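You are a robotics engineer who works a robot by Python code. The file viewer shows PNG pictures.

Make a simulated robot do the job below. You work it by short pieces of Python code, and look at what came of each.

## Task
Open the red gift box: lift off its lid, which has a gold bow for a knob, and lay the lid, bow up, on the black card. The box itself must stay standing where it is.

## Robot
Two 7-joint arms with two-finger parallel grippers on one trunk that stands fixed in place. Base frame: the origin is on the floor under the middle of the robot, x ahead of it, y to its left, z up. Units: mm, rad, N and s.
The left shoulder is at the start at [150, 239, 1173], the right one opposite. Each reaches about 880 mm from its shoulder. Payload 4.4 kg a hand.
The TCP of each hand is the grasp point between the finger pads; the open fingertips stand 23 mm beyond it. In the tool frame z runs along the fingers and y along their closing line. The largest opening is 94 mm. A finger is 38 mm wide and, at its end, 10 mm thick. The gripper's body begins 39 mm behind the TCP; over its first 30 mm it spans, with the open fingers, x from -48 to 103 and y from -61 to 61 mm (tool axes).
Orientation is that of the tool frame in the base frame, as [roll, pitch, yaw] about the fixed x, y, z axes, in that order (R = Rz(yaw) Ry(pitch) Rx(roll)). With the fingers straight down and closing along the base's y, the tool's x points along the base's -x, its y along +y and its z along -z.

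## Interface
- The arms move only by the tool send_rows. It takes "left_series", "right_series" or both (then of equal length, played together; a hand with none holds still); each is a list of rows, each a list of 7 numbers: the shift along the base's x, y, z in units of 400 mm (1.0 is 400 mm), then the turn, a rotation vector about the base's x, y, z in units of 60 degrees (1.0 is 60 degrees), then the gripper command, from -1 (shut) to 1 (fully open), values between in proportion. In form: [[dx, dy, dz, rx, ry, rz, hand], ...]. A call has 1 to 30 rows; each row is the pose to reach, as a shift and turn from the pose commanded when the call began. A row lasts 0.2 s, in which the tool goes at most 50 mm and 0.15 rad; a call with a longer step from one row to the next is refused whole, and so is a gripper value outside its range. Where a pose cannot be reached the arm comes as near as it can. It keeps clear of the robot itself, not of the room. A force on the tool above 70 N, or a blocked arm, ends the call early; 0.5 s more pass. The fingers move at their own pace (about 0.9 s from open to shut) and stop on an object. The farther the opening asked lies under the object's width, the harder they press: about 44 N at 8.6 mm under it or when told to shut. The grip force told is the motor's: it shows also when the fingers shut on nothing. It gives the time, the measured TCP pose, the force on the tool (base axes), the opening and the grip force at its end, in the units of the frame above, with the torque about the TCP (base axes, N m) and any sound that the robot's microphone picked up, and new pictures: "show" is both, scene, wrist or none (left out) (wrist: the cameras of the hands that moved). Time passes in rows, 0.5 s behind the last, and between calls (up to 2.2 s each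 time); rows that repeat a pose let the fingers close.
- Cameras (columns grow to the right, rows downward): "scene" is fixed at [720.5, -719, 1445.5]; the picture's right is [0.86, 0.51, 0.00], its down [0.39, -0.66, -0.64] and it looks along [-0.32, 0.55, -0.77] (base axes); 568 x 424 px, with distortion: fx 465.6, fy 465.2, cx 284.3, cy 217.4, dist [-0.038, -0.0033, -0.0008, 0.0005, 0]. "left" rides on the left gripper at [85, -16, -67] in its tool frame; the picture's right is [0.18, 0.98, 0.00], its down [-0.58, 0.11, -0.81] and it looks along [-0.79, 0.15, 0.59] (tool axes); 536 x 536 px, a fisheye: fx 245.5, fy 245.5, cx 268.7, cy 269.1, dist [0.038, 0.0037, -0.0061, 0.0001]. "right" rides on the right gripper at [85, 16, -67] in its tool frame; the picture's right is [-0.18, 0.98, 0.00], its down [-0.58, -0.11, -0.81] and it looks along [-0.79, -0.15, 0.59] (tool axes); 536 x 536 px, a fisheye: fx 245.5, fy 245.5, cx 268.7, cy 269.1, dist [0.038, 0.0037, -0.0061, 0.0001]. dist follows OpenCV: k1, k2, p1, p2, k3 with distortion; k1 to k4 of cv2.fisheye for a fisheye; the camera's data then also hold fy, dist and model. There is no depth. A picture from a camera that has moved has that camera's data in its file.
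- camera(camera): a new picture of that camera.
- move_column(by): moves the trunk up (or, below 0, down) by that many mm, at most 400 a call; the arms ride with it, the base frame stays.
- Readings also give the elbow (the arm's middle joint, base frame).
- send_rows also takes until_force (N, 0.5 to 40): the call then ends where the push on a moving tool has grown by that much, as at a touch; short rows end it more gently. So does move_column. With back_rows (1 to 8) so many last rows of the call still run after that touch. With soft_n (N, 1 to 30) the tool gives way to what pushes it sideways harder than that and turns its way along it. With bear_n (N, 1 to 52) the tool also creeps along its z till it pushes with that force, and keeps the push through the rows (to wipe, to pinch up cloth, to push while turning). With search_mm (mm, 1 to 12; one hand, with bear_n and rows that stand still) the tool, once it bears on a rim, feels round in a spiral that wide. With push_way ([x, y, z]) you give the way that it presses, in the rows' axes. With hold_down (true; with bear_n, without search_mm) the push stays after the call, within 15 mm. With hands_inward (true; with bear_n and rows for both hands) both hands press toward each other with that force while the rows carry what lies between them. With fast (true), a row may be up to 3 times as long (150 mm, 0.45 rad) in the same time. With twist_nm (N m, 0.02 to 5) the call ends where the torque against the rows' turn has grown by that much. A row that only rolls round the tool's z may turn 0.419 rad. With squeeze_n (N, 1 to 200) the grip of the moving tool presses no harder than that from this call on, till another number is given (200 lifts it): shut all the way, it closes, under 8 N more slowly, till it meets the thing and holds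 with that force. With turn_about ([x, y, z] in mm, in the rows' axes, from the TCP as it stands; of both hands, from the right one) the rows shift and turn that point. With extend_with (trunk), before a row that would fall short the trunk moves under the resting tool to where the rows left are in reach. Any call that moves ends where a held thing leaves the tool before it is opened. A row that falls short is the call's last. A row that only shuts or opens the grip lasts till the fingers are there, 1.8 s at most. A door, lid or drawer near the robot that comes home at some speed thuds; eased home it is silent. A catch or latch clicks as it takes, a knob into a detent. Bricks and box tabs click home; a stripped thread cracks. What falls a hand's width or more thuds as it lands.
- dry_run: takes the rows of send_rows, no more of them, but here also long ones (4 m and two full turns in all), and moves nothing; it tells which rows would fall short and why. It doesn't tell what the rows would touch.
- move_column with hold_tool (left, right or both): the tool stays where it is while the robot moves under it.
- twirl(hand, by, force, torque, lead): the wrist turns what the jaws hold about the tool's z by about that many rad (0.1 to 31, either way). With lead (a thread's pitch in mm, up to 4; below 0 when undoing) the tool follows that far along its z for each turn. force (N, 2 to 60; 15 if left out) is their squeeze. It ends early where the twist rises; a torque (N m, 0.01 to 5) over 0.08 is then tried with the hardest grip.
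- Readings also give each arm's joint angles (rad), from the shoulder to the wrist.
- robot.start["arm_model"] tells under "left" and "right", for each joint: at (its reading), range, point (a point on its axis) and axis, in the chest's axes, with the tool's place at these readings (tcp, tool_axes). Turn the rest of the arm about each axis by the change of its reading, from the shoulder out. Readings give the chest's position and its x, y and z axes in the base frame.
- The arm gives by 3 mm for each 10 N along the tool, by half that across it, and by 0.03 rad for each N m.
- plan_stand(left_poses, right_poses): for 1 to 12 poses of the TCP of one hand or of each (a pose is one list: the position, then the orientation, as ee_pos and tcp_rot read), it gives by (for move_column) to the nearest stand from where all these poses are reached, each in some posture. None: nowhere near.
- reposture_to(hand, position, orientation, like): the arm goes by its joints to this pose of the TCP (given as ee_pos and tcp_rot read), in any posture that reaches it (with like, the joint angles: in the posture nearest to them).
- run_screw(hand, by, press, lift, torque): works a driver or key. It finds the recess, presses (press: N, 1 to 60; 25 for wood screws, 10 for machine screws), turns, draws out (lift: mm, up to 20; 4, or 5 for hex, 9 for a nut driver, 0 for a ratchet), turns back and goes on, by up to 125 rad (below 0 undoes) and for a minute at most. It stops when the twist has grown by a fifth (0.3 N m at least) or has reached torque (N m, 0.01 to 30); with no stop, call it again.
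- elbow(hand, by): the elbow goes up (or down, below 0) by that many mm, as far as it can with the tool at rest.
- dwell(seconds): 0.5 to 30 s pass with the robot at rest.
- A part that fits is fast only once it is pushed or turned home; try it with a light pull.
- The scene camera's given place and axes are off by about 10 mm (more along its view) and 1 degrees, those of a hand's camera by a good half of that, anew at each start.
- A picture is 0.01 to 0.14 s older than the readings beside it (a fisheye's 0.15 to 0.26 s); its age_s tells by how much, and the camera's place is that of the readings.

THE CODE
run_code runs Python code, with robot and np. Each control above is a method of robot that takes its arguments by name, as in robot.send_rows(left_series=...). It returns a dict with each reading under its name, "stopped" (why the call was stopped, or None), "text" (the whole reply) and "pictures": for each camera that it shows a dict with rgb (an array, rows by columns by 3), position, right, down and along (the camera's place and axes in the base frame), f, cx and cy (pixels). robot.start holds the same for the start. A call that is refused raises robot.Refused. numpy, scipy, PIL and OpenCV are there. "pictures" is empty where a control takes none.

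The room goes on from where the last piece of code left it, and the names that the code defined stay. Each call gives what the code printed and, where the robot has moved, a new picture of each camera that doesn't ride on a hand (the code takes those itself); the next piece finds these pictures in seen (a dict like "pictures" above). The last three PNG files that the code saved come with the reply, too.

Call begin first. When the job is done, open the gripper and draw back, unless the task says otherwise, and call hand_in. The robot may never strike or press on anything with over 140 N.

Request:
begin()

```text
The code runs in /workdir/runs/start0.
time: 0.0
left_ee_pos: [590.0, -19.2, 1027.4]
left_tcp_rot: [-3.141, -0.001, -3.141]
left_force: [0.5, -0.5, 0.3]
left_moment: [-0.01, 0.0, -0.01]
left_gripper_width: 94.2
left_finger_force: 0.1
left_joint angles: [1.454, 0.489, -0.817, 1.747, 1.276, -1.977, 1.395]
left_elbow: [504.7, 289.8, 1059.2]
right_ee_pos: [371.8, -471.9, 978.0]
right_tcp_rot: [3.14, -0.001, 3.14]
right_force: [-0.3, 0.8, -0.1]
right_moment: [0.01, -0.01, -0.02]
right_gripper_width: 94.0
right_finger_force: 0.0
right_joint angles: [-0.559, 1.433, 0.733, 2.323, 1.506, -1.515, 0.515]
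right_elbow: [55.7, -612.9, 1162.8]
trunk travel left (down, up): [-175.0, 213.0]
chest position: [105.1, 0.1, 1166.7]
chest axes: [[0.9576, -0.0002, -0.2881], [0.0002, 1.0, 0.0], [0.2881, -0.0001, 0.9576]]
at 0 s; pictures: scene
```

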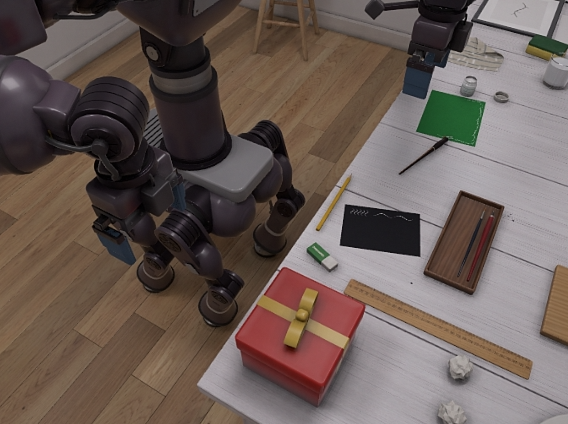

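```python
from PIL import Image
import json
print(robot.start.keys())
print(robot.start['arm_model'])
P={}
for c in ['scene','left','right']:
    r=robot.camera(camera=c)
    p=r['pictures'][c]; P[c]=p
    print(c,{k:v for k,v in p.items() if k!='rgb'})
    im=Image.fromarray(p['rgb']); im=im.resize((im.width*2,im.height*2),Image.LANCZOS); im.save(c+'.png')
```

```text
dict_keys(['stopped', 'text', 'time', 'left_ee_pos', 'left_tcp_rot', 'left_force', 'left_moment', 'left_gripper_width', 'left_finger_force', 'left_joint angles', 'left_elbow', 'right_ee_pos', 'right_tcp_rot', 'right_force', 'right_moment', 'right_gripper_width', 'right_finger_force', 'right_joint angles', 'right_elbow', 'trunk travel left (down, up)', 'chest position', 'chest axes', 'pictures', 'arm_model'])
{'left': {'at': [1.45456, 0.48869, -0.81699, 1.74707, 1.27584, -1.97763, 1.39365], 'range': [[-1.15192, 2.96706], [-0.40143, 2.56563], [-2.56563, 2.56563], [0.03491, 2.51327], [-2.86234, 2.86234], [-2.00713, 2.00713], [-3.00197, 3.00197]], 'point': [[20.0, 170.8, 0.0], [41.7, 239.1, 18.5], [151.3, 263.0, 12.5], [413.8, 290.9, 11.9], [449.9, 192.6, 59.6], [459.5, -19.8, 159.6], [475.4, -19.8, 107.0]], 'axis': [[0.0, -0.9553, -0.2955], [0.1159, -0.2935, 0.9489], [-0.9756, -0.2128, 0.0533], [0.043, -0.4239, -0.9047], [-0.0408, 0.904, -0.4255], [-0.9427, -0.176, -0.2836], [-0.2881, 0.0, 0.9576]], 'slides': [False, False, False, False, False, False, False], 'tcp': [506.2, -19.8, 4.5], 'tool_axes': [[-0.9576, 0.0001, -0.2881], [0.0001, 1.0, 0.0], [0.2881, 0.0, -0.9576]]}, 'right': {'at': [-0.55885, 1.43326, 0.73269, 2.32303, 1.50692, -1.51477, 0.51574], 'range': [[-1.15192, 2.96706], [-0.40143, 2.56563], [-2.56563, 2.56563], [0.03491, 2.51327], [-2.86234, 2.86234], [-2.00713, 2.00713], [-3.00197, 3.00197]],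 'point': [[20.0, -170.8, 0.0], [8.4, -243.8, 3.2], [-16.8, -352.9, -5.3], [-45.5, -615.0, -18.8], [63.7, -588.2, 5.4], [263.0, -472.6, 51.5], [278.9, -472.6, -1.2]], 'axis': [[0.0, -0.9553, 0.2955], [-0.8479, 0.1567, 0.5065], [-0.2246, -0.9715, -0.0755], [-0.21, -0.0274, 0.9773], [0.8483, 0.4919, 0.1961], [0.4717, -0.8702, 0.1423], [0.2877, -0.0006, -0.9577]], 'slides': [False, False, False, False, False, False, False], 'tcp': [309.6, -472.7, -103.7], 'tool_axes': [[-0.9577, 0.0005, -0.2877], [0.0006, 1.0, -0.0005], [0.2877, -0.0006, -0.9577]]}}
scene {'position': array([ 720.5, -719. , 1445.5]), 'right': array([0.8628, 0.5056, 0.    ]), 'down': array([ 0.3874, -0.661 , -0.6427]), 'along': array([-0.3249,  0.5545, -0.7662]), 'f': 465.6, 'cx': 284.3, 'cy': 217.4, 'fy': 465.2, 'dist': array([-0.038 , -0.0033, -0.0008,  0.0005,  0.    ]), 'model': 'radial', 'age_s': 0.046}
left {'position': array([ 505.7,  -36.5, 1093. ]), 'right': array([-0.1843,  0.9829, -0.    ]), 'down': array([0.5813, 0.109 , 0.8064]), 'along': array([ 0.7925,  0.1486, -0.5915]), 'f': 245.5, 'cx': 268.7, 'cy': 269.1, 'fy': 245.5, 'dist': array([ 0.038 ,  0.0037, -0.0061,  0.0001]), 'model': 'fisheye', 'age_s': 0.241}
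right {'position': array([ 285.4, -457.9, 1045.6]), 'right': array([ 0.1858,  0.9826, -0.0018]), 'down': array([ 0.5816, -0.1084,  0.8062]), 'along': array([ 0.7921, -0.1509, -0.5916]), 'f': 245.5, 'cx': 268.7, 'cy': 269.1, 'fy': 245.5, 'dist': array([ 0.038 ,  0.0037, -0.0061,  0.0001]), 'model': 'fisheye', 'age_s': 0.177}
at 0 s; pictures: scene.png, left.png, right.png
```

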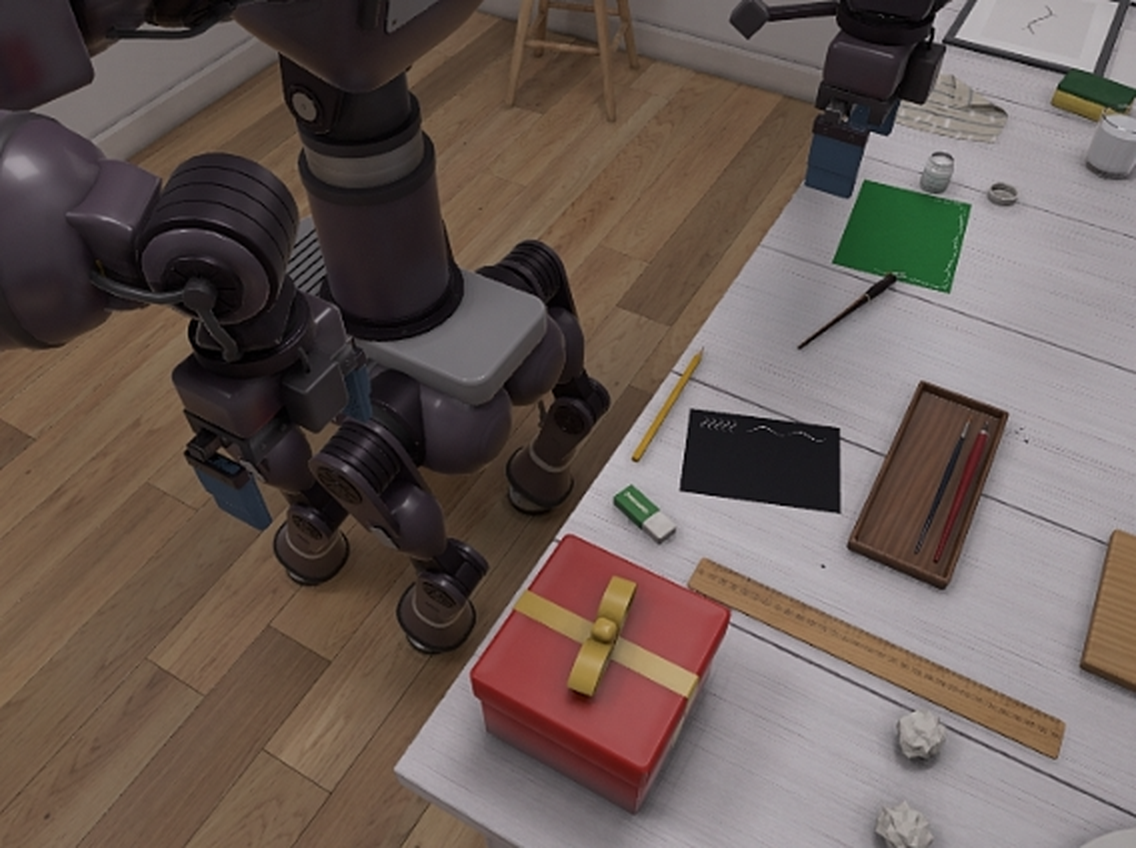

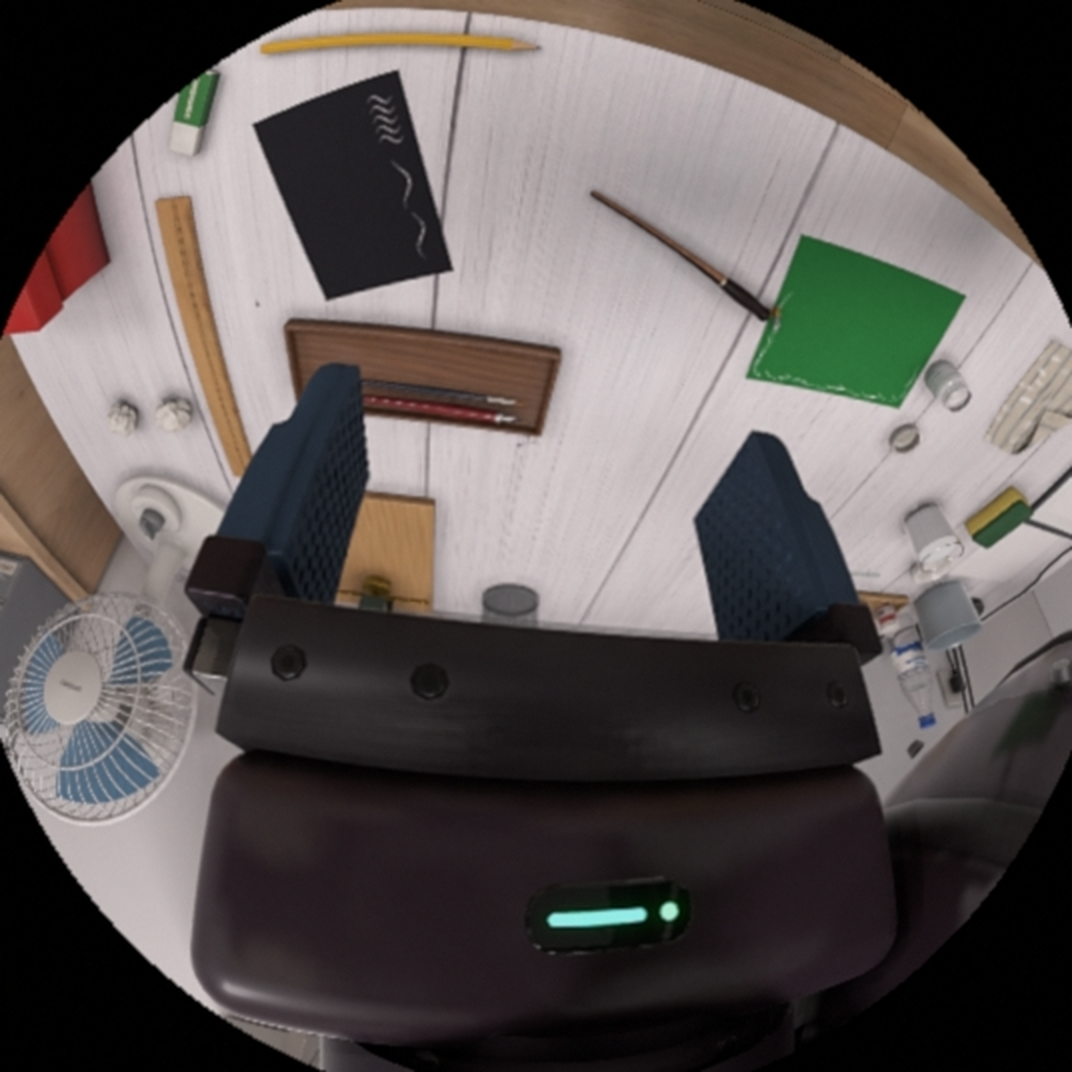

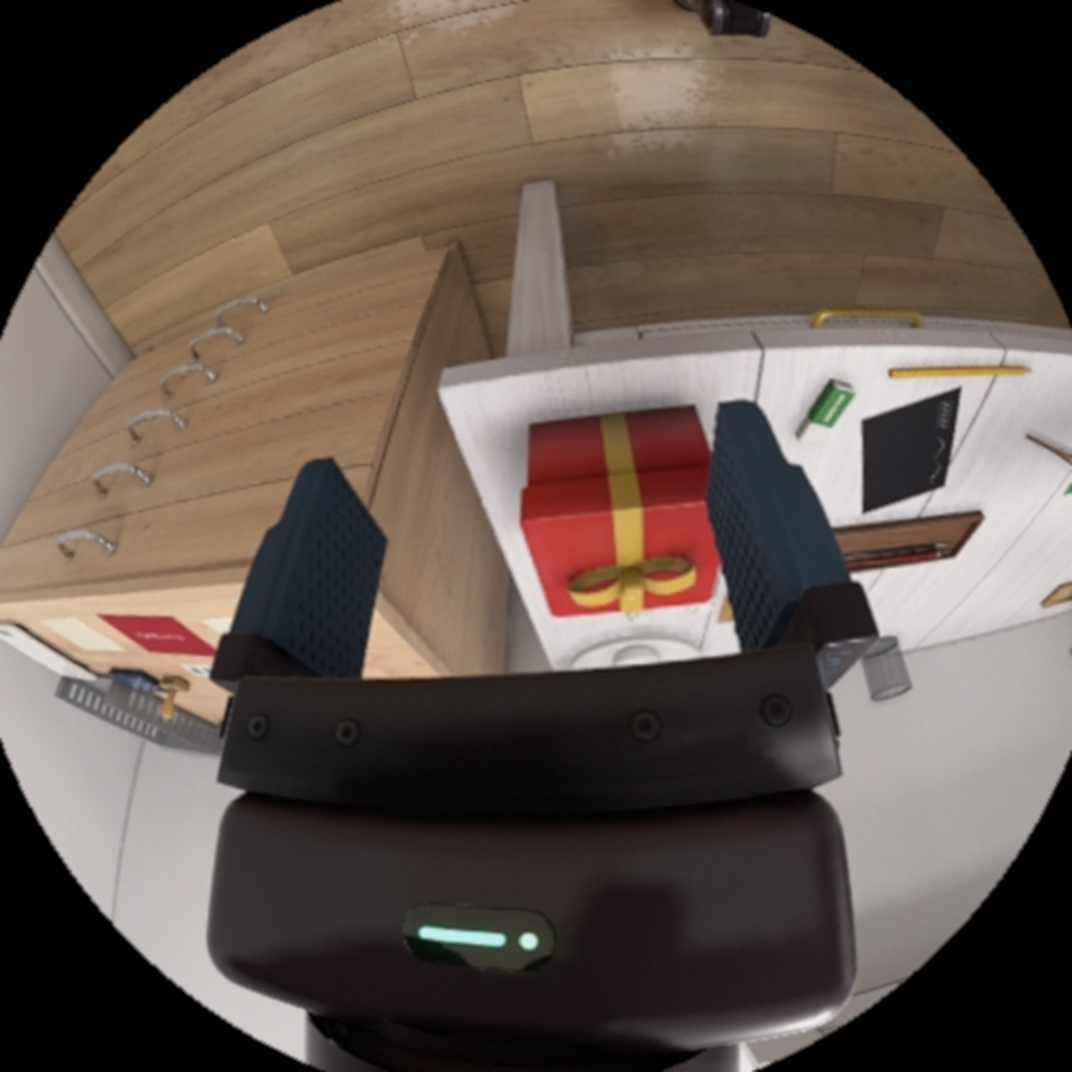

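```python
import cv2
from scipy.spatial.transform import Rotation as Rot
np.set_printoptions(precision=1,suppress=True)
def Kof(p): return np.array([[p['f'],0,p['cx']],[0,p.get('fy',p['f']),p['cy']],[0,0,1.]])
def Rof(p): return np.array([p['right'],p['down'],p['along']]).T
def ray(p,uv,s=1):
    uv=(np.array(uv,float)+0.5)/s-0.5
    if p['model']=='fisheye':
        x=(uv[0]-p['cx'])/p['f']; y=(uv[1]-p['cy'])/p['fy']; td=np.hypot(x,y); t=td;k=p['dist']
        for i in range(30): t=td/(1+k[0]*t**2+k[1]*t**4+k[2]*t**6+k[3]*t**8)
        d=np.array([np.sin(t)*x/td,np.sin(t)*y/td,np.cos(t)])
    else:
        n=cv2.undistortPoints(uv.reshape(1,1,2),Kof(p),np.array(p['dist'])).ravel(); d=np.array([n[0],n[1],1])
    d=Rof(p)@d
    return np.array(p['position'],float),d/np.linalg.norm(d)
def proj(p,X,s=1):
    c=Rof(p).T@(np.array(X,float)-p['position'])
    if p['model']=='fisheye':
        r=np.hypot(c[0],c[1]); t=np.arctan2(r,c[2]);k=p['dist']; td=t*(1+k[0]*t**2+k[1]*t**4+k[2]*t**6+k[3]*t**8)
        uv=np.array([p['cx']+p['f']*td*c[0]/r,p['cy']+p['fy']*td*c[1]/r])
    else:
        uv=cv2.projectPoints(c.reshape(1,1,3),np.zeros(3),np.zeros(3),Kof(p),np.array(p['dist']))[0].ravel()
    return (uv+0.5)*s-0.5
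def tri(rays):
    A=np.zeros((3,3));b=np.zeros(3)
    for o,d in rays:
        M=np.eye(3)-np.outer(d,d);A+=M;b+=M@o
    X=np.linalg.solve(A,b)
    return X,np.array([np.linalg.norm(np.cross(X-o,d)) for o,d in rays])
def onz(p,uv,z,s=1):
    o,d=ray(p,uv,s); return o+d*(z-o[2])/d[2]
S,L,R=P['scene'],P['left'],P['right']
for n,a,b,c in [('c1',(691,408),(399,70),(961,388)),('c2',(840,425),(453,269),(944,485)),('c3',(841,512),(327,299),(863,513)),('c4',(680,489),(254,124),(862,420))]:
    print(n,tri([ray(S,a,2),ray(L,b,2),ray(R,c,2)]),tri([ray(S,a,2),ray(L,b,2)]))
for n,a,c in [('bow',(604,627),(630,578)),('lid near right',(472,672),(524,519)),('lid far right',(643,774),(553,614)),('lid far left',(731,610),(712,599)),('table corner',(396,768),(440,384))]:
    print(n,tri([ray(S,a,2),ray(R,c,2)]))
```

```text
c1 (array([ 520.4, -124.5,  751.4]), array([ 7.1,  7.1, 10.1])) (array([ 515.5, -119.6,  746.9]), array([3.8, 3.8]))
c2 (array([656. , -76.3, 753. ]), array([ 6.8,  6.5, 11.1])) (array([651.8, -70.8, 753.6]), array([2.3, 2.3]))
c3 (array([ 691.3, -173. ,  750.9]), array([5.4, 6.3, 9.5])) (array([ 687.9, -167.5,  749.5]), array([1.7, 1.7]))
c4 (array([ 554.2, -222. ,  750.4]), array([6.4, 6.8, 9.5])) (array([ 550.2, -217. ,  747.4]), array([3.4, 3.4]))
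bow (array([ 583.5, -444.2,  868.7]), array([5.1, 5.1]))
lid near right (array([ 519.3, -509.6,  855.3]), array([1.8, 1.8]))
lid far right (array([ 652.5, -512.6,  853.4]), array([2.1, 2.1]))
lid far left (array([ 652.9, -377.4,  855. ]), array([2.8, 2.8]))
table corner (array([ 478.8, -566.2,  752.3]), array([1.4, 1.4]))
at 0 s; pictures: none, as the robot has not moved
```

```python
state={'left':(np.array(robot.start['left_ee_pos']),Rot.from_euler('xyz',robot.start['left_tcp_rot'])),
       'right':(np.array(robot.start['right_ee_pos']),Rot.from_euler('xyz',robot.start['right_tcp_rot']))}
grip={'left':1.0,'right':1.0}
def upd(r):
    for h in ['left','right']:
        if h+'_ee_pos' in r: state[h]=(np.array(r[h+'_ee_pos']),Rot.from_euler('xyz',r[h+'_tcp_rot']))
def down(yaw_deg): return Rot.from_euler('z',yaw_deg,degrees=True)*Rot.from_euler('xyz',[np.pi,0,np.pi])
def mkrows(h,pos=None,rot=None,g=None,step=30,astep=0.12,hold=0,n=None):
    p0,r0=state[h]
    dp=np.zeros(3) if pos is None else np.array(pos,float)-p0
    dr=np.zeros(3) if rot is None else (rot*r0.inv()).as_rotvec()
    if n is None: n=int(max(1,np.ceil(np.linalg.norm(dp)/step),np.ceil(np.linalg.norm(dr)/astep)))
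    g=grip[h] if g is None else g
    rows=[list(dp*i/n/400)+list(dr*i/n/(np.pi/3))+[g] for i in range(1,n+1)]
    rows+= [rows[-1]]*hold
    return [[float(v) for v in r] for r in rows]
def brief(r,h):
    with np.printoptions(precision=3,suppress=True):
        print('t',r['time'],'stopped',r['stopped'],'|',h,'pos',r[h+'_ee_pos'],'rot',r[h+'_tcp_rot'],'F',r[h+'_force'],'M',r[h+'_moment'],'w',r[h+'_gripper_width'],'gf',r[h+'_finger_force'],'elbow',r[h+'_elbow'],'q',r[h+'_joint angles'])
    ex=[l for l in r['text'].split('\n') if not l.startswith(('left_','right_','time','chest','trunk travel'))]
    if ex: print(ex)
def go(h,pos=None,rot=None,g=None,step=30,astep=0.12,hold=0,n=None,**kw):
    rows=mkrows(h,pos,rot,g,step,astep,hold,n)
    r=robot.send_rows(**{h+'_series':rows},**kw)
    if g is not None: grip[h]=g
    upd(r); brief(r,h); return r
def shot(c,name=None,s=2):
    p=robot.camera(camera=c)['pictures'][c]
    im=Image.fromarray(p['rgb']); im=im.resize((im.width*s,im.height*s),Image.LANCZOS); im.save((name or c)+'.png'); return p
def crop(p,box,s,name):
    im=Image.fromarray(p['rgb']).crop(box); im=im.resize((im.width*s,im.height*s),Image.BICUBIC); im.save(name+'.png')
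print(robot.dry_run(right_series=mkrows('right',[520,-444,990],down(0)))['text'])
r=go('right',[520,-444,990],down(0),hold=1)
R1=shot('right')
crop(S,(225,255,385,415),6,'scenecrop')
```

```text
every row is in reach
t 2.1 stopped None | right pos [519.2, -445.0, 990.5] rot [3.14, -0.001, 3.14] F [1.1, 1.2, 0.3] M [-0.01, 0.02, 0.02] w 94.0 gf 0.1 elbow [241.6, -560.3, 1324.6] q [-0.449, 2.136, 0.396, 1.972, 1.897, -1.019, 0.496]
["right joints allow a turn about the tool's z of: [2.793, -3.491]"]
at 2 s; pictures: scene, right.png, scenecrop.png
```

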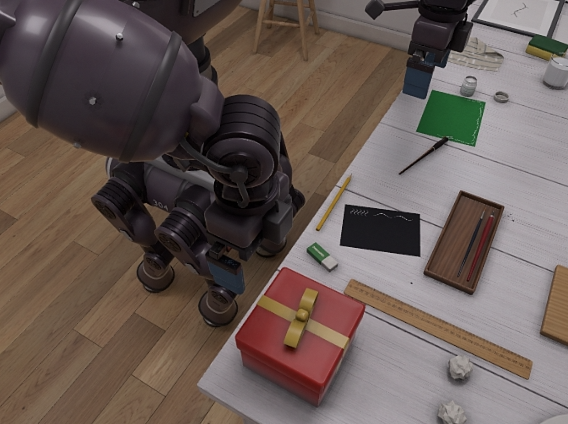

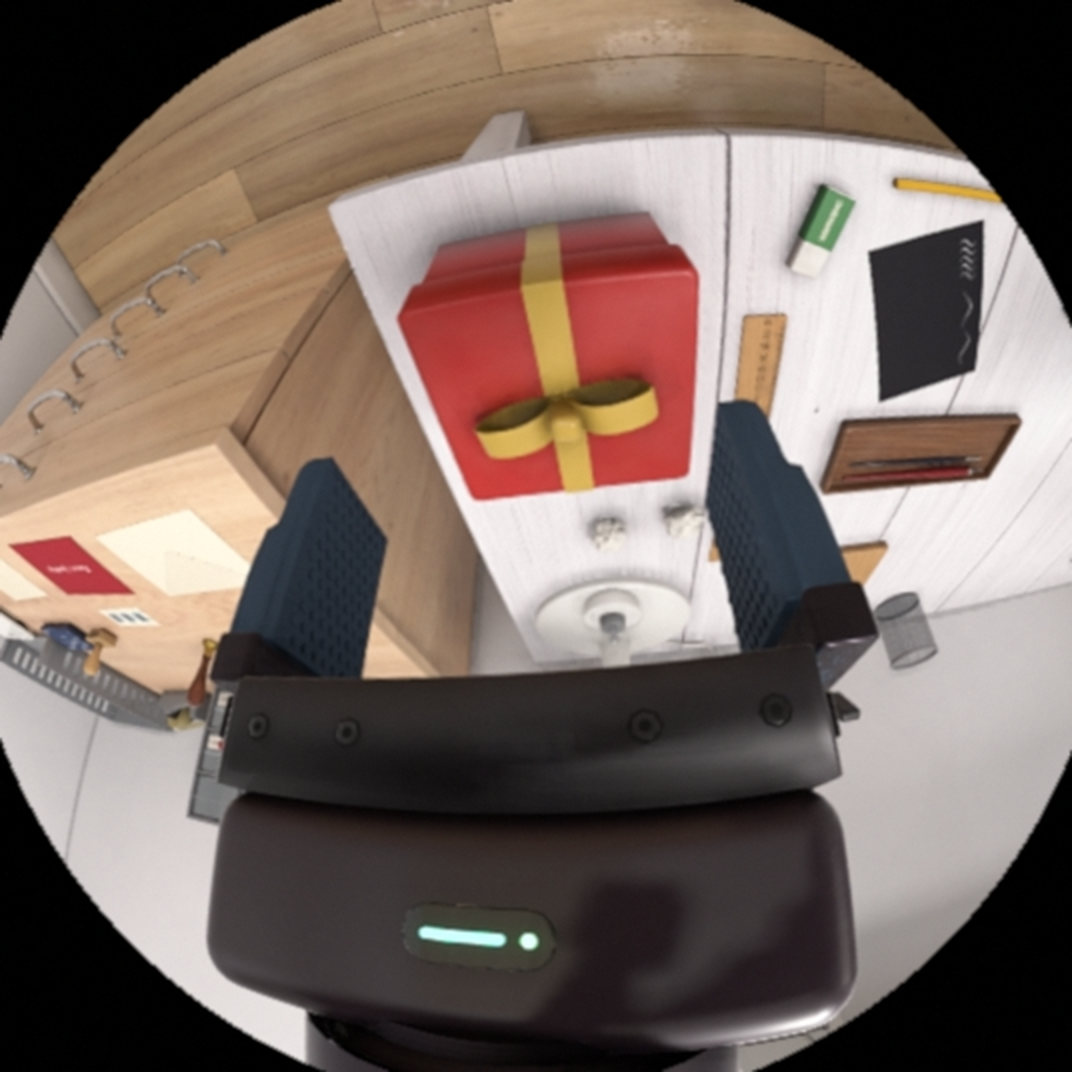

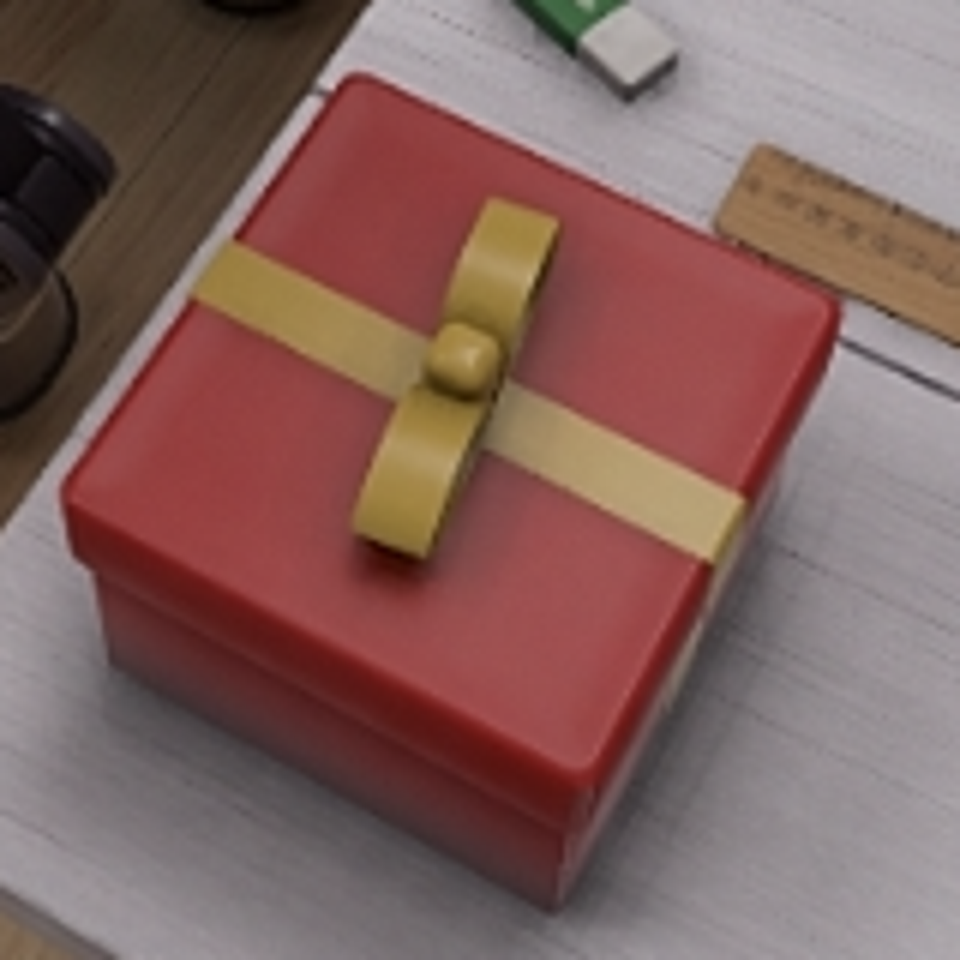

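```python
r=go('right',[560,-444,950],down(0),hold=1)
R2=shot('right','right2')
print(robot.dry_run(right_series=mkrows('right',[585,-480,960],down(90)))['text'])
r=go('right',[585,-480,960],down(90),hold=1)
R3=shot('right','right3')
```

```text
t 3.1 stopped None | right pos [560.4, -442.7, 949.4] rot [3.14, -0.001, 3.14] F [-0.1, 0.1, 0.6] M [-0.04, 0.02, 0.03] w 94.0 gf 0.1 elbow [306.0, -523.5, 1333.6] q [-0.698, 2.334, 0.469, 1.812, 2.035, -0.838, 0.403]
["right joints allow a turn about the tool's z of: [2.793, -3.491]"]
every row is in reach
t 6.3 stopped None | right pos [584.9, -481.3, 961.7] rot [-3.139, 0.005, -1.562] F [0.2, -0.1, 0.2] M [0.02, -0.03, -0.01] w 94.0 gf 0.1 elbow [298.6, -540.1, 1307.5] q [-0.859, 2.265, 0.681, 1.658, 2.026, -0.963, -1.288]
["right joints allow a turn about the tool's z of: [4.538, -1.745]"]
at 6 s; pictures: scene, right2.png, right3.png
```

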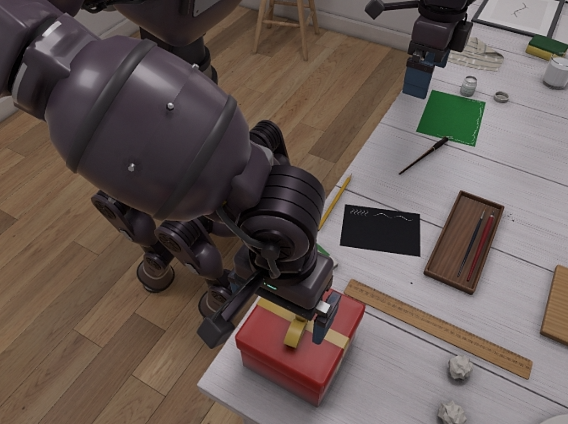

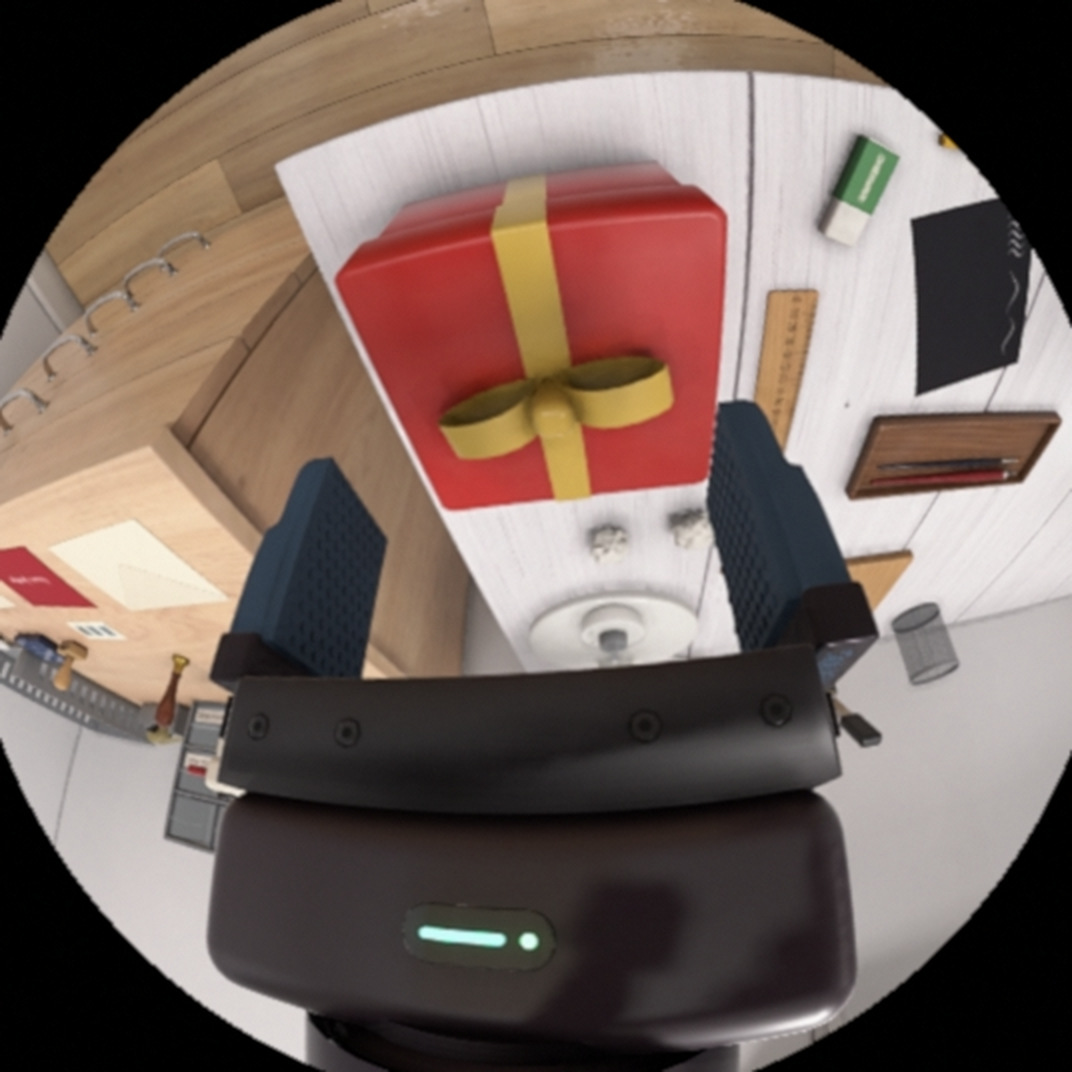

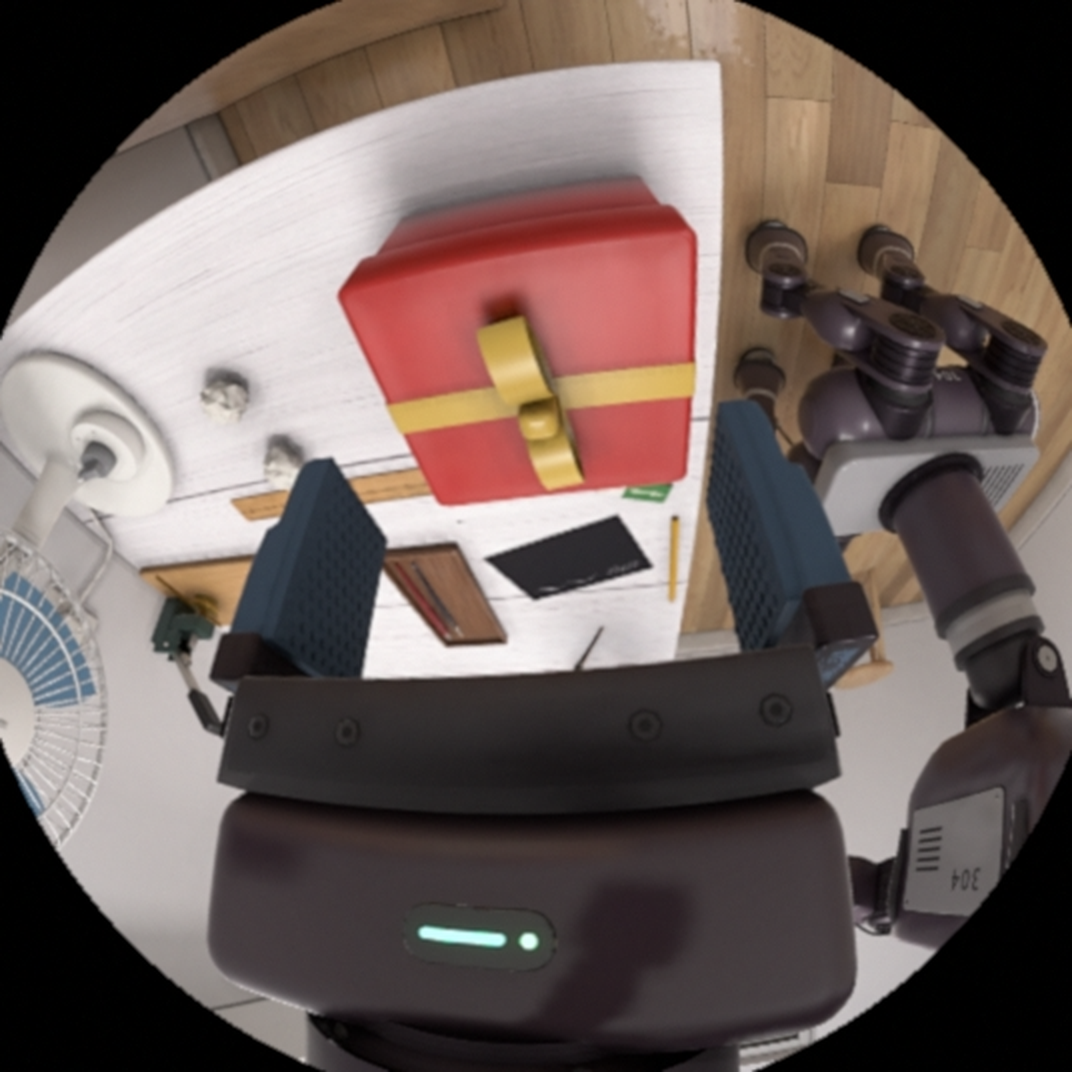

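```python
from scipy.optimize import least_squares
def sc(u,v): return (((u+.5)/6+225)*2-.5,((v+.5)/6+255)*2-.5)
views={'S':(S,'s'),'L':(L,'l'),'R':(R,'r'),'R1':(R1,'r'),'R2':(R2,'r'),'R3':(R3,'r')}
obs={
'c1':{'S':(691,408),'L':(399,70),'R':(961,388),'R1':(984,220),'R3':(653,567)},
'c2':{'S':(840,425),'L':(453,269),'R':(944,485),'R1':(975,370),'R2':(1019,361),'R3':(534,599)},
'c3':{'S':(841,512),'L':(327,299),'R':(863,513),'R1':(880,401),'R2':(916,396),'R3':(485,560)},
'c4':{'S':(680,489),'L':(254,124),'R':(862,420),'R1':(869,252),'R2':(911,218),'R3':(618,515)},
'tc':{'S':(396,768),'R':(440,384),'R1':(329,208),'R2':(275,165),'R3':(719,62)},
'speck':{'S':(823,566),'L':(258,303),'R1':(816,410),'R2':(847,405),'R3':(459,521)},
'rn-':{'S':sc(192,292),'R1':(522,284),'R2':(493,232),'R3':(695,364)},
'rn+':{'S':sc(232,240),'R1':(563,278),'R2':(548,223),'R3':(693,396)},
'rf-':{'S':sc(712,563),'R1':(565,491),'R2':(556,499),'R3':(388,407)},
'rf+':{'S':sc(746,499),'R1':(593,488),'R2':(590,496),'R3':(402,433)},
'knot':{'S':sc(463,360),'R1':(566,423),'R2':(552,412),'R3':(539,418)},
'loop-near':{'S':sc(353,528),'R1':(475,428),'R2':(440,424),'R3':(523,317)},
'loop-far':{'S':sc(428,556),'R3':(478,330)},
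'loop+near':{'S':sc(490,199),'R1':(655,385),'R2':(667,364),'R3':(583,481)},
'loop+far':{'S':sc(558,219),'R3':(546,489)},
'lid--':{'S':sc(62,492),'R1':(399,318),'R2':(336,277),'R3':(696,233)},
'lid+-':{'S':sc(590,775),'R1':(475,498),'R2':(447,509),'R3':(340,295)},
'lid++':{'S':sc(838,303),'R1':(689,475),'R2':(706,482),'R3':(441,504)},
'lid-+':{'S':sc(355,72),'R1':(697,270),'R2':(724,212),'R3':(685,479)},
}
def corr(p,e):
    q=dict(p); Rm=Rof(p); q['position']=np.array(p['position'])+Rm@e[:3]; Rn=Rm@Rot.from_rotvec(e[3:]).as_matrix()
    q['right'],q['down'],q['along']=Rn.T; return q
def BA():
    names=list(obs)
    X0=np.array([tri([ray(views[v][0],uv,2) for v,uv in obs[n].items()])[0] for n in names])
    def f(x):
        E={'s':x[:6],'l':x[6:12],'r':x[12:18]}; X=x[18:].reshape(-1,3); res=[]
        cv={v:corr(p,E[k]) for v,(p,k) in views.items()}
        for n,Xi in zip(names,X):
            for v,uv in obs[n].items(): res+=list((proj(cv[v],Xi,2)-uv)/1.5)
        res+=list(x[:3]/8)+list(x[3:6]/0.012)+list(x[6:9]/4)+list(x[9:12]/0.008)+list(x[12:15]/4)+list(x[15:18]/0.008)
        return np.array(res)
    s=least_squares(f,np.r_[np.zeros(18),X0.ravel()],loss='soft_l1',x_scale='jac')
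    x=s.x; E={'s':x[:6],'l':x[6:12],'r':x[12:18]}
    for k,e in E.items(): print(k,e[:3],np.degrees(e[3:]))
    pts=dict(zip(names,x[18:].reshape(-1,3)))
    for n in names: print(n,pts[n],[round(float(np.linalg.norm(proj(corr(views[v][0],E[views[v][1]]),pts[n],2)-uv)),1) for v,uv in obs[n].items()])
    return E,pts
E,pts=BA()
crop(R2,(200,160,360,250),6,'a'); crop(R,(250,190,380,320),7,'b')
```

```text
s [ 2.   5.7 -8.6] [-0.1  0.3  0.9]
l [-1.8  1.4  0.4] [-0.1 -0.1 -0.1]
r [  2.6 -15.2  -4.2] [-0.8 -0.1  0. ]
c1 [ 522.  -122.3  742.2] [0.3, 0.8, 2.2, 0.5, 1.1]
c2 [661.7 -73.1 742.5] [1.6, 0.2, 2.3, 0.2, 0.7, 0.4]
c3 [ 696.2 -172.   742.9] [1.4, 0.2, 1.2, 1.3, 0.7, 2.7]
c4 [ 556.  -221.4  742.6] [0.3, 0.8, 1.5, 0.9, 1.1, 1.5]
tc [ 478.1 -567.7  736.5] [0.3, 2.4, 1.9, 0.9, 0.3]
speck [ 702.8 -234.8  741.8] [1.0, 0.1, 0.7, 1.0, 0.4]
rn- [ 518.7 -449.7  840. ] [0.2, 2.7, 1.5, 0.9]
rn+ [ 519.1 -431.3  839.6] [0.8, 2.5, 1.2, 0.8]
rf- [ 660.  -451.5  841.2] [0.9, 0.7, 1.4, 1.4]
rf+ [ 660.1 -433.6  841.3] [1.0, 0.9, 1.3, 0.8]
knot [ 589.5 -441.8  856. ] [1.1, 1.7, 2.4, 0.4]
loop-near [ 587.3 -489.4  852.9] [0.4, 1.2, 2.5, 1.0]
loop-far [ 605.1 -486.9  851.9] [0.6, 0.3]
loop+near [ 574.9 -395.9  853.2] [2.5, 3.1, 1.3, 2.0]
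loop+far [ 593.5 -399.2  859.9] [2.0, 1.0]
lid-- [ 520.  -509.8  840.3] [0.2, 2.8, 0.4, 1.1]
lid+- [ 657.4 -510.7  840.5] [2.0, 1.5, 1.9, 0.2]
lid++ [ 660.  -372.8  839.2] [2.5, 2.8, 2.7, 1.5]
lid-+ [ 521.4 -372.1  839.8] [1.1, 2.3, 1.5, 2.0]
at 6 s; pictures: a.png, b.png
```

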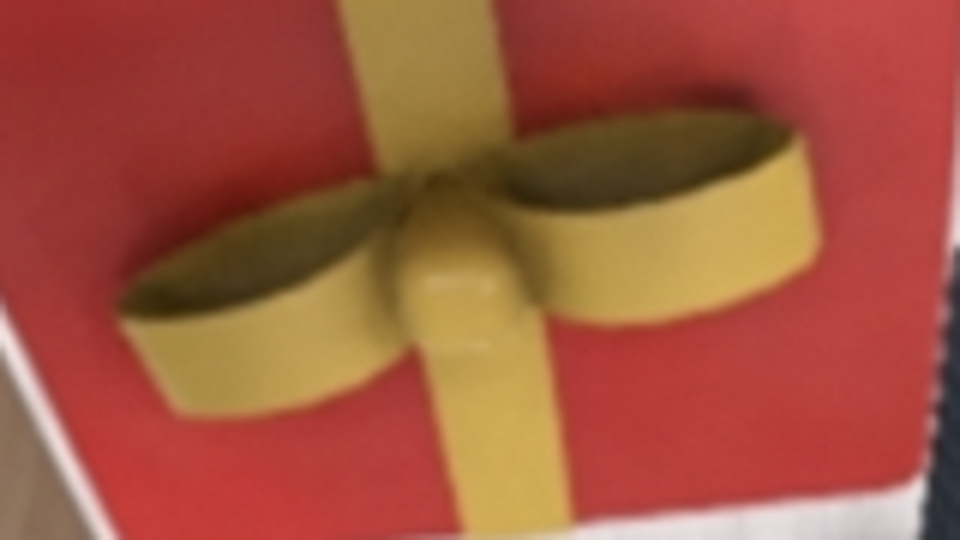

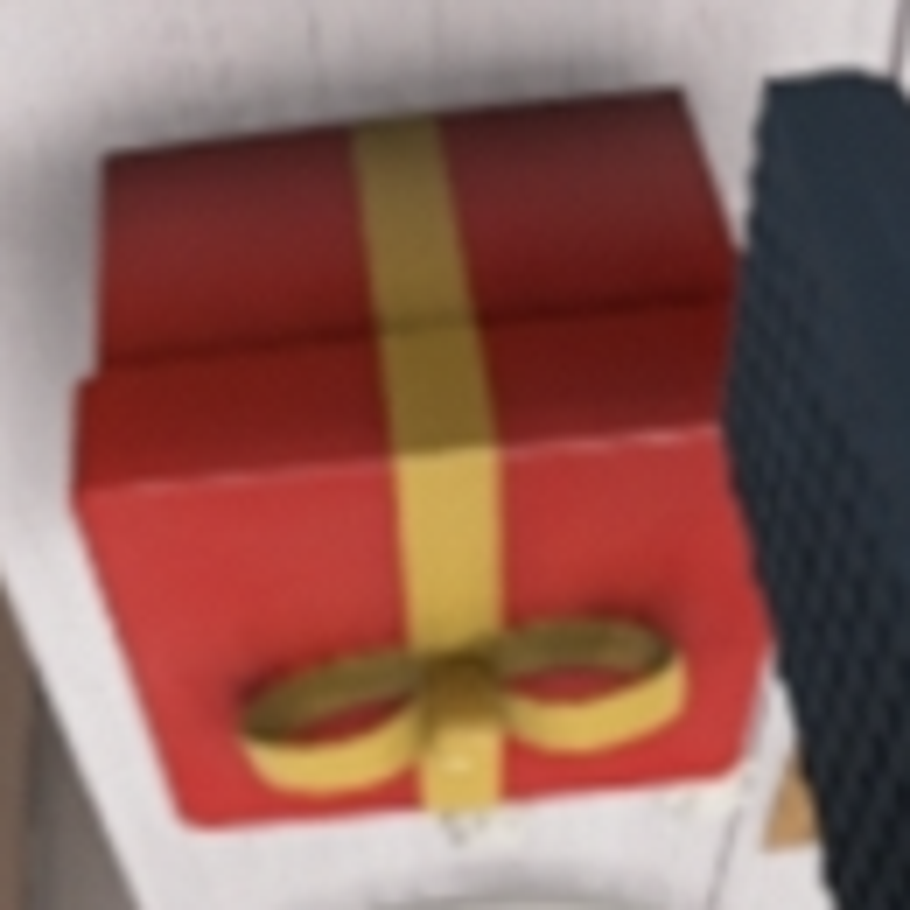

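```python
print(robot.dry_run(left_series=mkrows('left',[520,200,1040],down(0)))['text'])
r=go('left',[520,200,1040],down(0),hold=1)
tilt=Rot.from_euler('x',-25,degrees=True)*down(90)
print(tilt.as_matrix())
print(robot.dry_run(right_series=mkrows('right',[589,-400,970],tilt))['text'])
print(robot.plan_stand(right_poses=[[589,-442,865]+list(down(97).as_euler('xyz')),[609,-147,800]+list(down(117).as_euler('xyz')),[609,-147,930]+list(down(117).as_euler('xyz'))])['text'])
r=go('right',[589,-400,970],tilt,hold=1)
R4=shot('right','right4')
```

```text
every row is in reach
t 8.6 stopped None | left pos [519.2, 200.5, 1040.9] rot [-3.139, -0.001, -3.141] F [0.6, -0.3, 0.3] M [0.01, 0.0, 0.01] w 94.2 gf 0.0 elbow [398.0, 523.6, 1165.7] q [1.395, 1.246, -0.904, 2.236, 1.618, -1.677, 1.299]
["left joints allow a turn about the tool's z of: [4.189, -1.571]"]
[[-0.  -1.  -0. ]
 [-0.9  0.  -0.4]
 [ 0.4  0.  -0.9]]
every row is in reach
by: 0.0
t 10.1 stopped None | right pos [589.4, -400.3, 968.5] rot [-3.133, -0.437, -1.572] F [1.5, 0.9, -0.9] M [-0.02, 0.01, 0.02] w 94.0 gf 0.0 elbow [359.2, -475.1, 1335.5] q [-0.78, 2.51, 0.672, 1.847, 1.634, -1.147, -0.698]
["right joints allow a turn about the tool's z of: [3.665, -2.269]"]
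at 10 s; pictures: scene, right4.png
```

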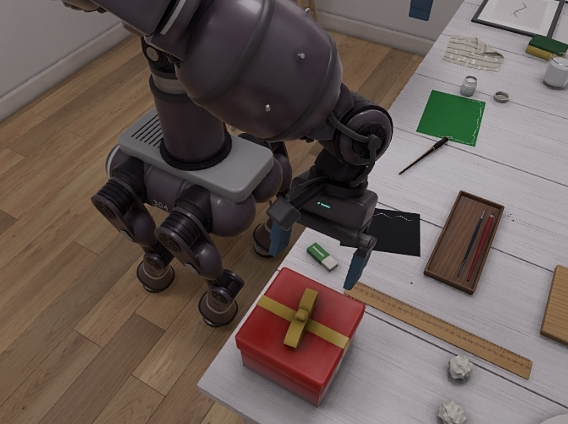

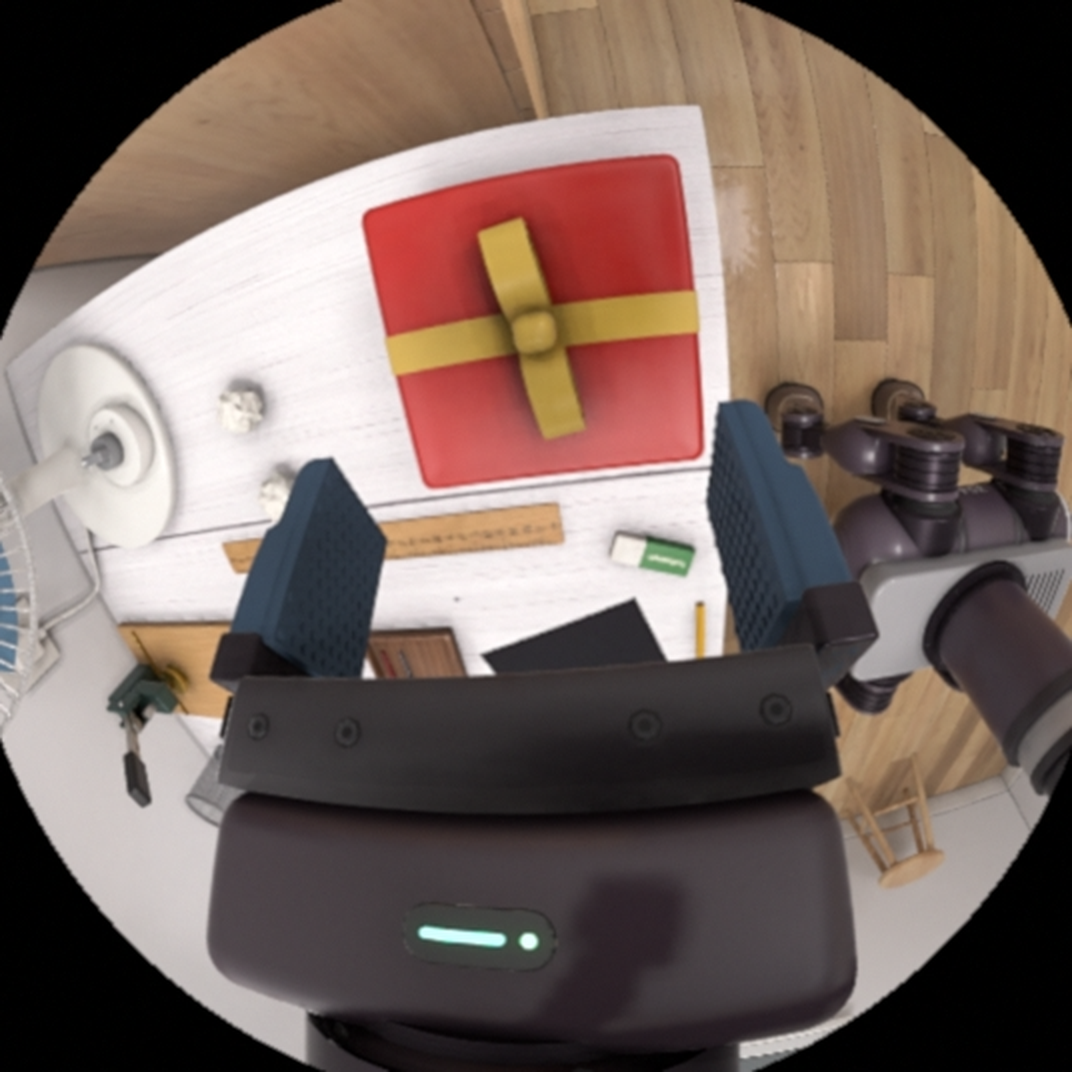

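```python
views['R4']=(R4,'r')
for n,uv in {'c3':(482,655),'c4':(635,598),'tc':(700,106),'speck':(457,599),'rn-':(696,291),'rn+':(698,332),'rf-':(387,338),'rf+':(395,375),'knot':(535,331),'loop-near':(523,217),'loop-far':(478,233),'loop+near':(585,430),'loop+far':(544,438),'lid--':(677,156),'lid+-':(363,214),'lid++':(427,487),'lid-+':(702,457)}.items(): obs[n]['R4']=uv
E,pts=BA()
a=(pts['loop-near']+pts['loop-far'])/2;b=(pts['loop+near']+pts['loop+far'])/2
print('bow axis',np.degrees(np.arctan2(*(b-a)[1::-1])),(a+b)/2)
r=go('right',[589,-442,930],down(97),hold=1)
R5=shot('right','right5')
```

```text
s [  1.7   1.1 -12.5] [0.  0.3 0.9]
l [-2.   6.2 -2.5] [-0.1 -0.2 -0.2]
r [ 2.4 -7.  -8.4] [-0.6 -0.1  0.1]
c1 [ 522.5 -122.6  751.3] [0.4, 0.4, 2.0, 0.8, 0.3]
c2 [661.5 -73.9 751.8] [1.7, 0.5, 2.3, 0.2, 1.0, 1.1]
c3 [ 695.8 -172.2  752.2] [1.7, 0.3, 1.6, 0.9, 1.5, 1.9, 1.1]
c4 [ 556.4 -221.1  751.5] [0.5, 0.9, 1.9, 0.8, 1.0, 0.9, 0.8]
tc [ 478.5 -567.   746.2] [0.7, 3.4, 1.7, 1.4, 0.9, 1.5]
speck [ 702.6 -234.8  750.8] [1.0, 0.3, 0.4, 1.5, 0.8, 0.9]
rn- [ 519.4 -449.9  849.8] [0.5, 3.6, 1.2, 1.0, 1.4]
rn+ [ 519.9 -431.6  849.2] [0.4, 3.3, 0.8, 1.5, 1.7]
rf- [ 659.5 -451.3  850.7] [1.4, 0.7, 1.7, 1.5, 0.8]
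rf+ [ 659.7 -433.5  850.7] [1.1, 0.7, 1.9, 0.8, 0.6]
knot [ 589.7 -442.   865.7] [1.3, 2.0, 2.1, 0.3, 0.8]
loop-near [ 587.2 -489.2  862.6] [0.0, 1.4, 2.8, 0.6, 0.6]
loop-far [ 605.4 -486.5  861.6] [0.6, 1.0, 1.7]
loop+near [ 575.4 -396.2  862.7] [2.6, 3.5, 1.2, 1.7, 0.8]
loop+far [ 593.6 -396.6  866.9] [2.1, 1.5, 0.4]
lid-- [ 520.6 -509.5  850.1] [0.4, 2.3, 0.4, 1.4, 0.4]
lid+- [ 657.3 -510.2  850. ] [1.8, 1.9, 2.2, 0.1, 0.4]
lid++ [ 659.5 -373.6  848.7] [1.8, 3.3, 3.1, 1.3, 0.6]
lid-+ [ 521.9 -372.5  849.4] [0.9, 2.6, 2.0, 2.3, 0.4]
bow axis 97.35810528386092 [ 590.4 -442.1  863.5]
t 11.5 stopped None | right pos [588.6, -440.4, 931.1] rot [3.14, -0.001, -1.452] F [0.1, 0.5, 0.1] M [0.0, -0.01, -0.01] w 94.0 gf 0.0 elbow [318.9, -529.7, 1296.7] q [-0.967, 2.321, 0.778, 1.698, 1.957, -0.916, -1.271]
["right joints allow a turn about the tool's z of: [4.363, -1.745]"]
at 11 s; pictures: scene, right5.png
```

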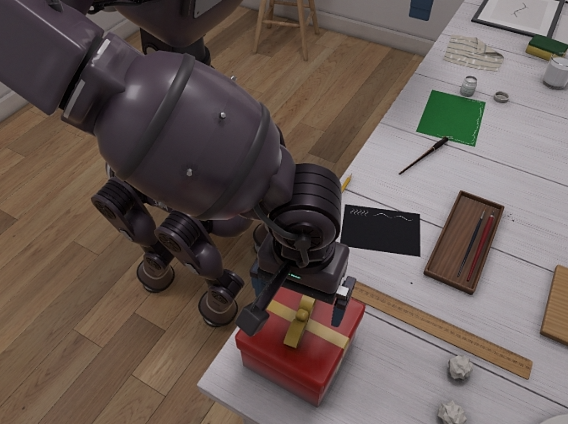

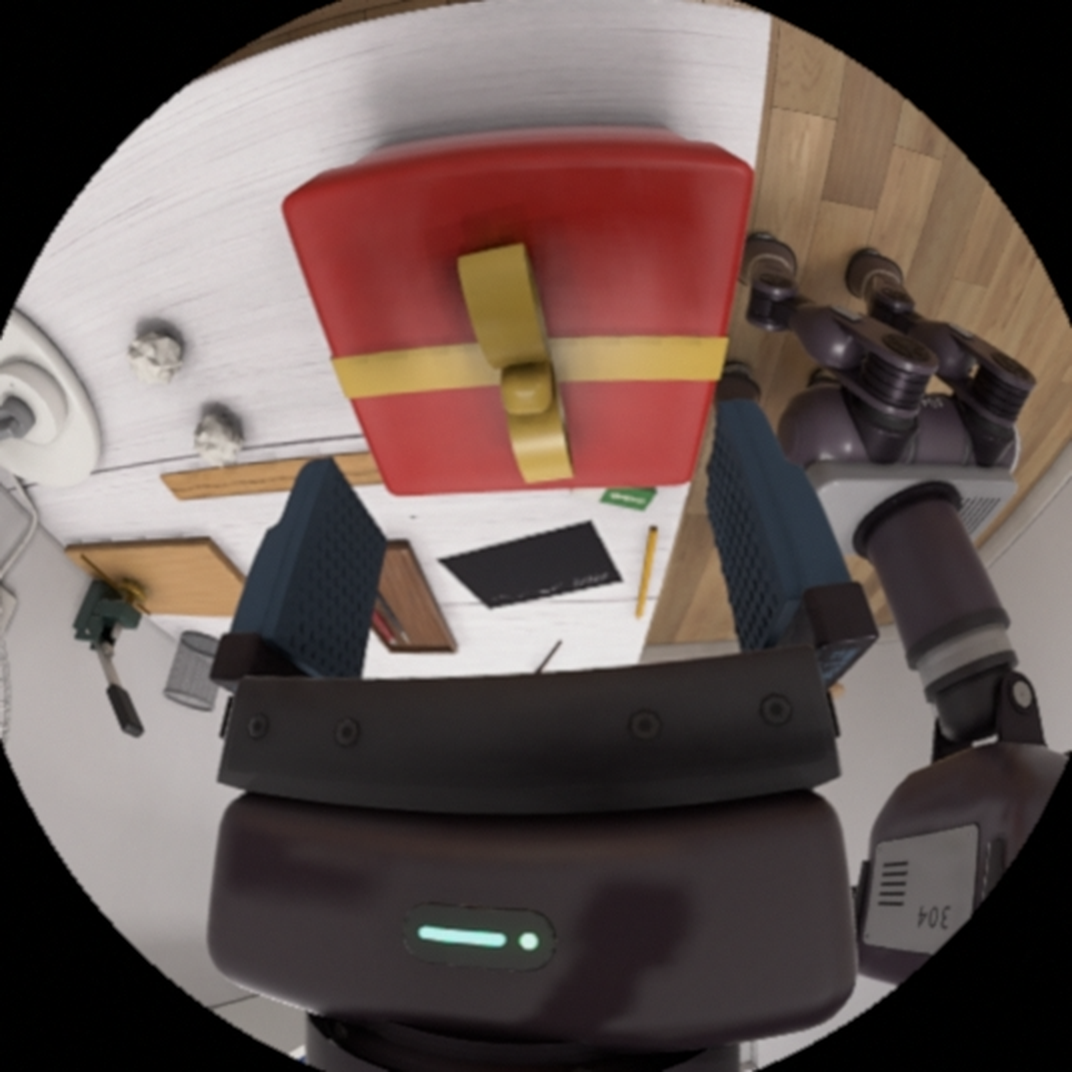

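```python
print(proj(corr(R5,E['r']),pts['knot'],2))
r=go('right',[590,-442,895],down(97.3),g=-0.05,step=15,hold=3)
R6=shot('right','right6')
p=state['right'][0].copy()
r=go('right',[590,-442,866],None,step=2,until_force=2.5)
R7=shot('right','right7')
```

```text
[526.9 385.8]
t 13.0 stopped None | right pos [590.3, -443.3, 896.0] rot [3.137, -0.005, -1.442] F [0.6, -0.6, -0.1] M [0.02, 0.02, 0.0] w 44.4 gf 0.1 elbow [342.9, -511.9, 1289.5] q [-1.016, 2.396, 0.709, 1.658, 2.0, -0.806, -1.304]
["right joints allow a turn about the tool's z of: [4.363, -1.745]"]
t 16.3 stopped stopped in row 14 (right hand): the force on the tool changed by as much as was asked; the commanded pose now lies on the row's line, as far along as the tool got | right pos [590.0, -443.0, 873.3] rot [3.137, -0.005, -1.442] F [-0.6, 0.6, 2.5] M [0.07, -0.12, -0.01] w 44.4 gf 0.0 elbow [352.7, -510.2, 1279.6] q [-1.068, 2.431, 0.712, 1.635, 2.007, -0.757, -1.306]
["right joints allow a turn about the tool's z of: [4.363, -1.745]", "stopped in row 14 (right hand): the force on the tool changed by as much as was asked; the commanded pose now lies on the row's line, as far along as the tool got"]
at 16 s; pictures: scene, right6.png, right7.png
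```

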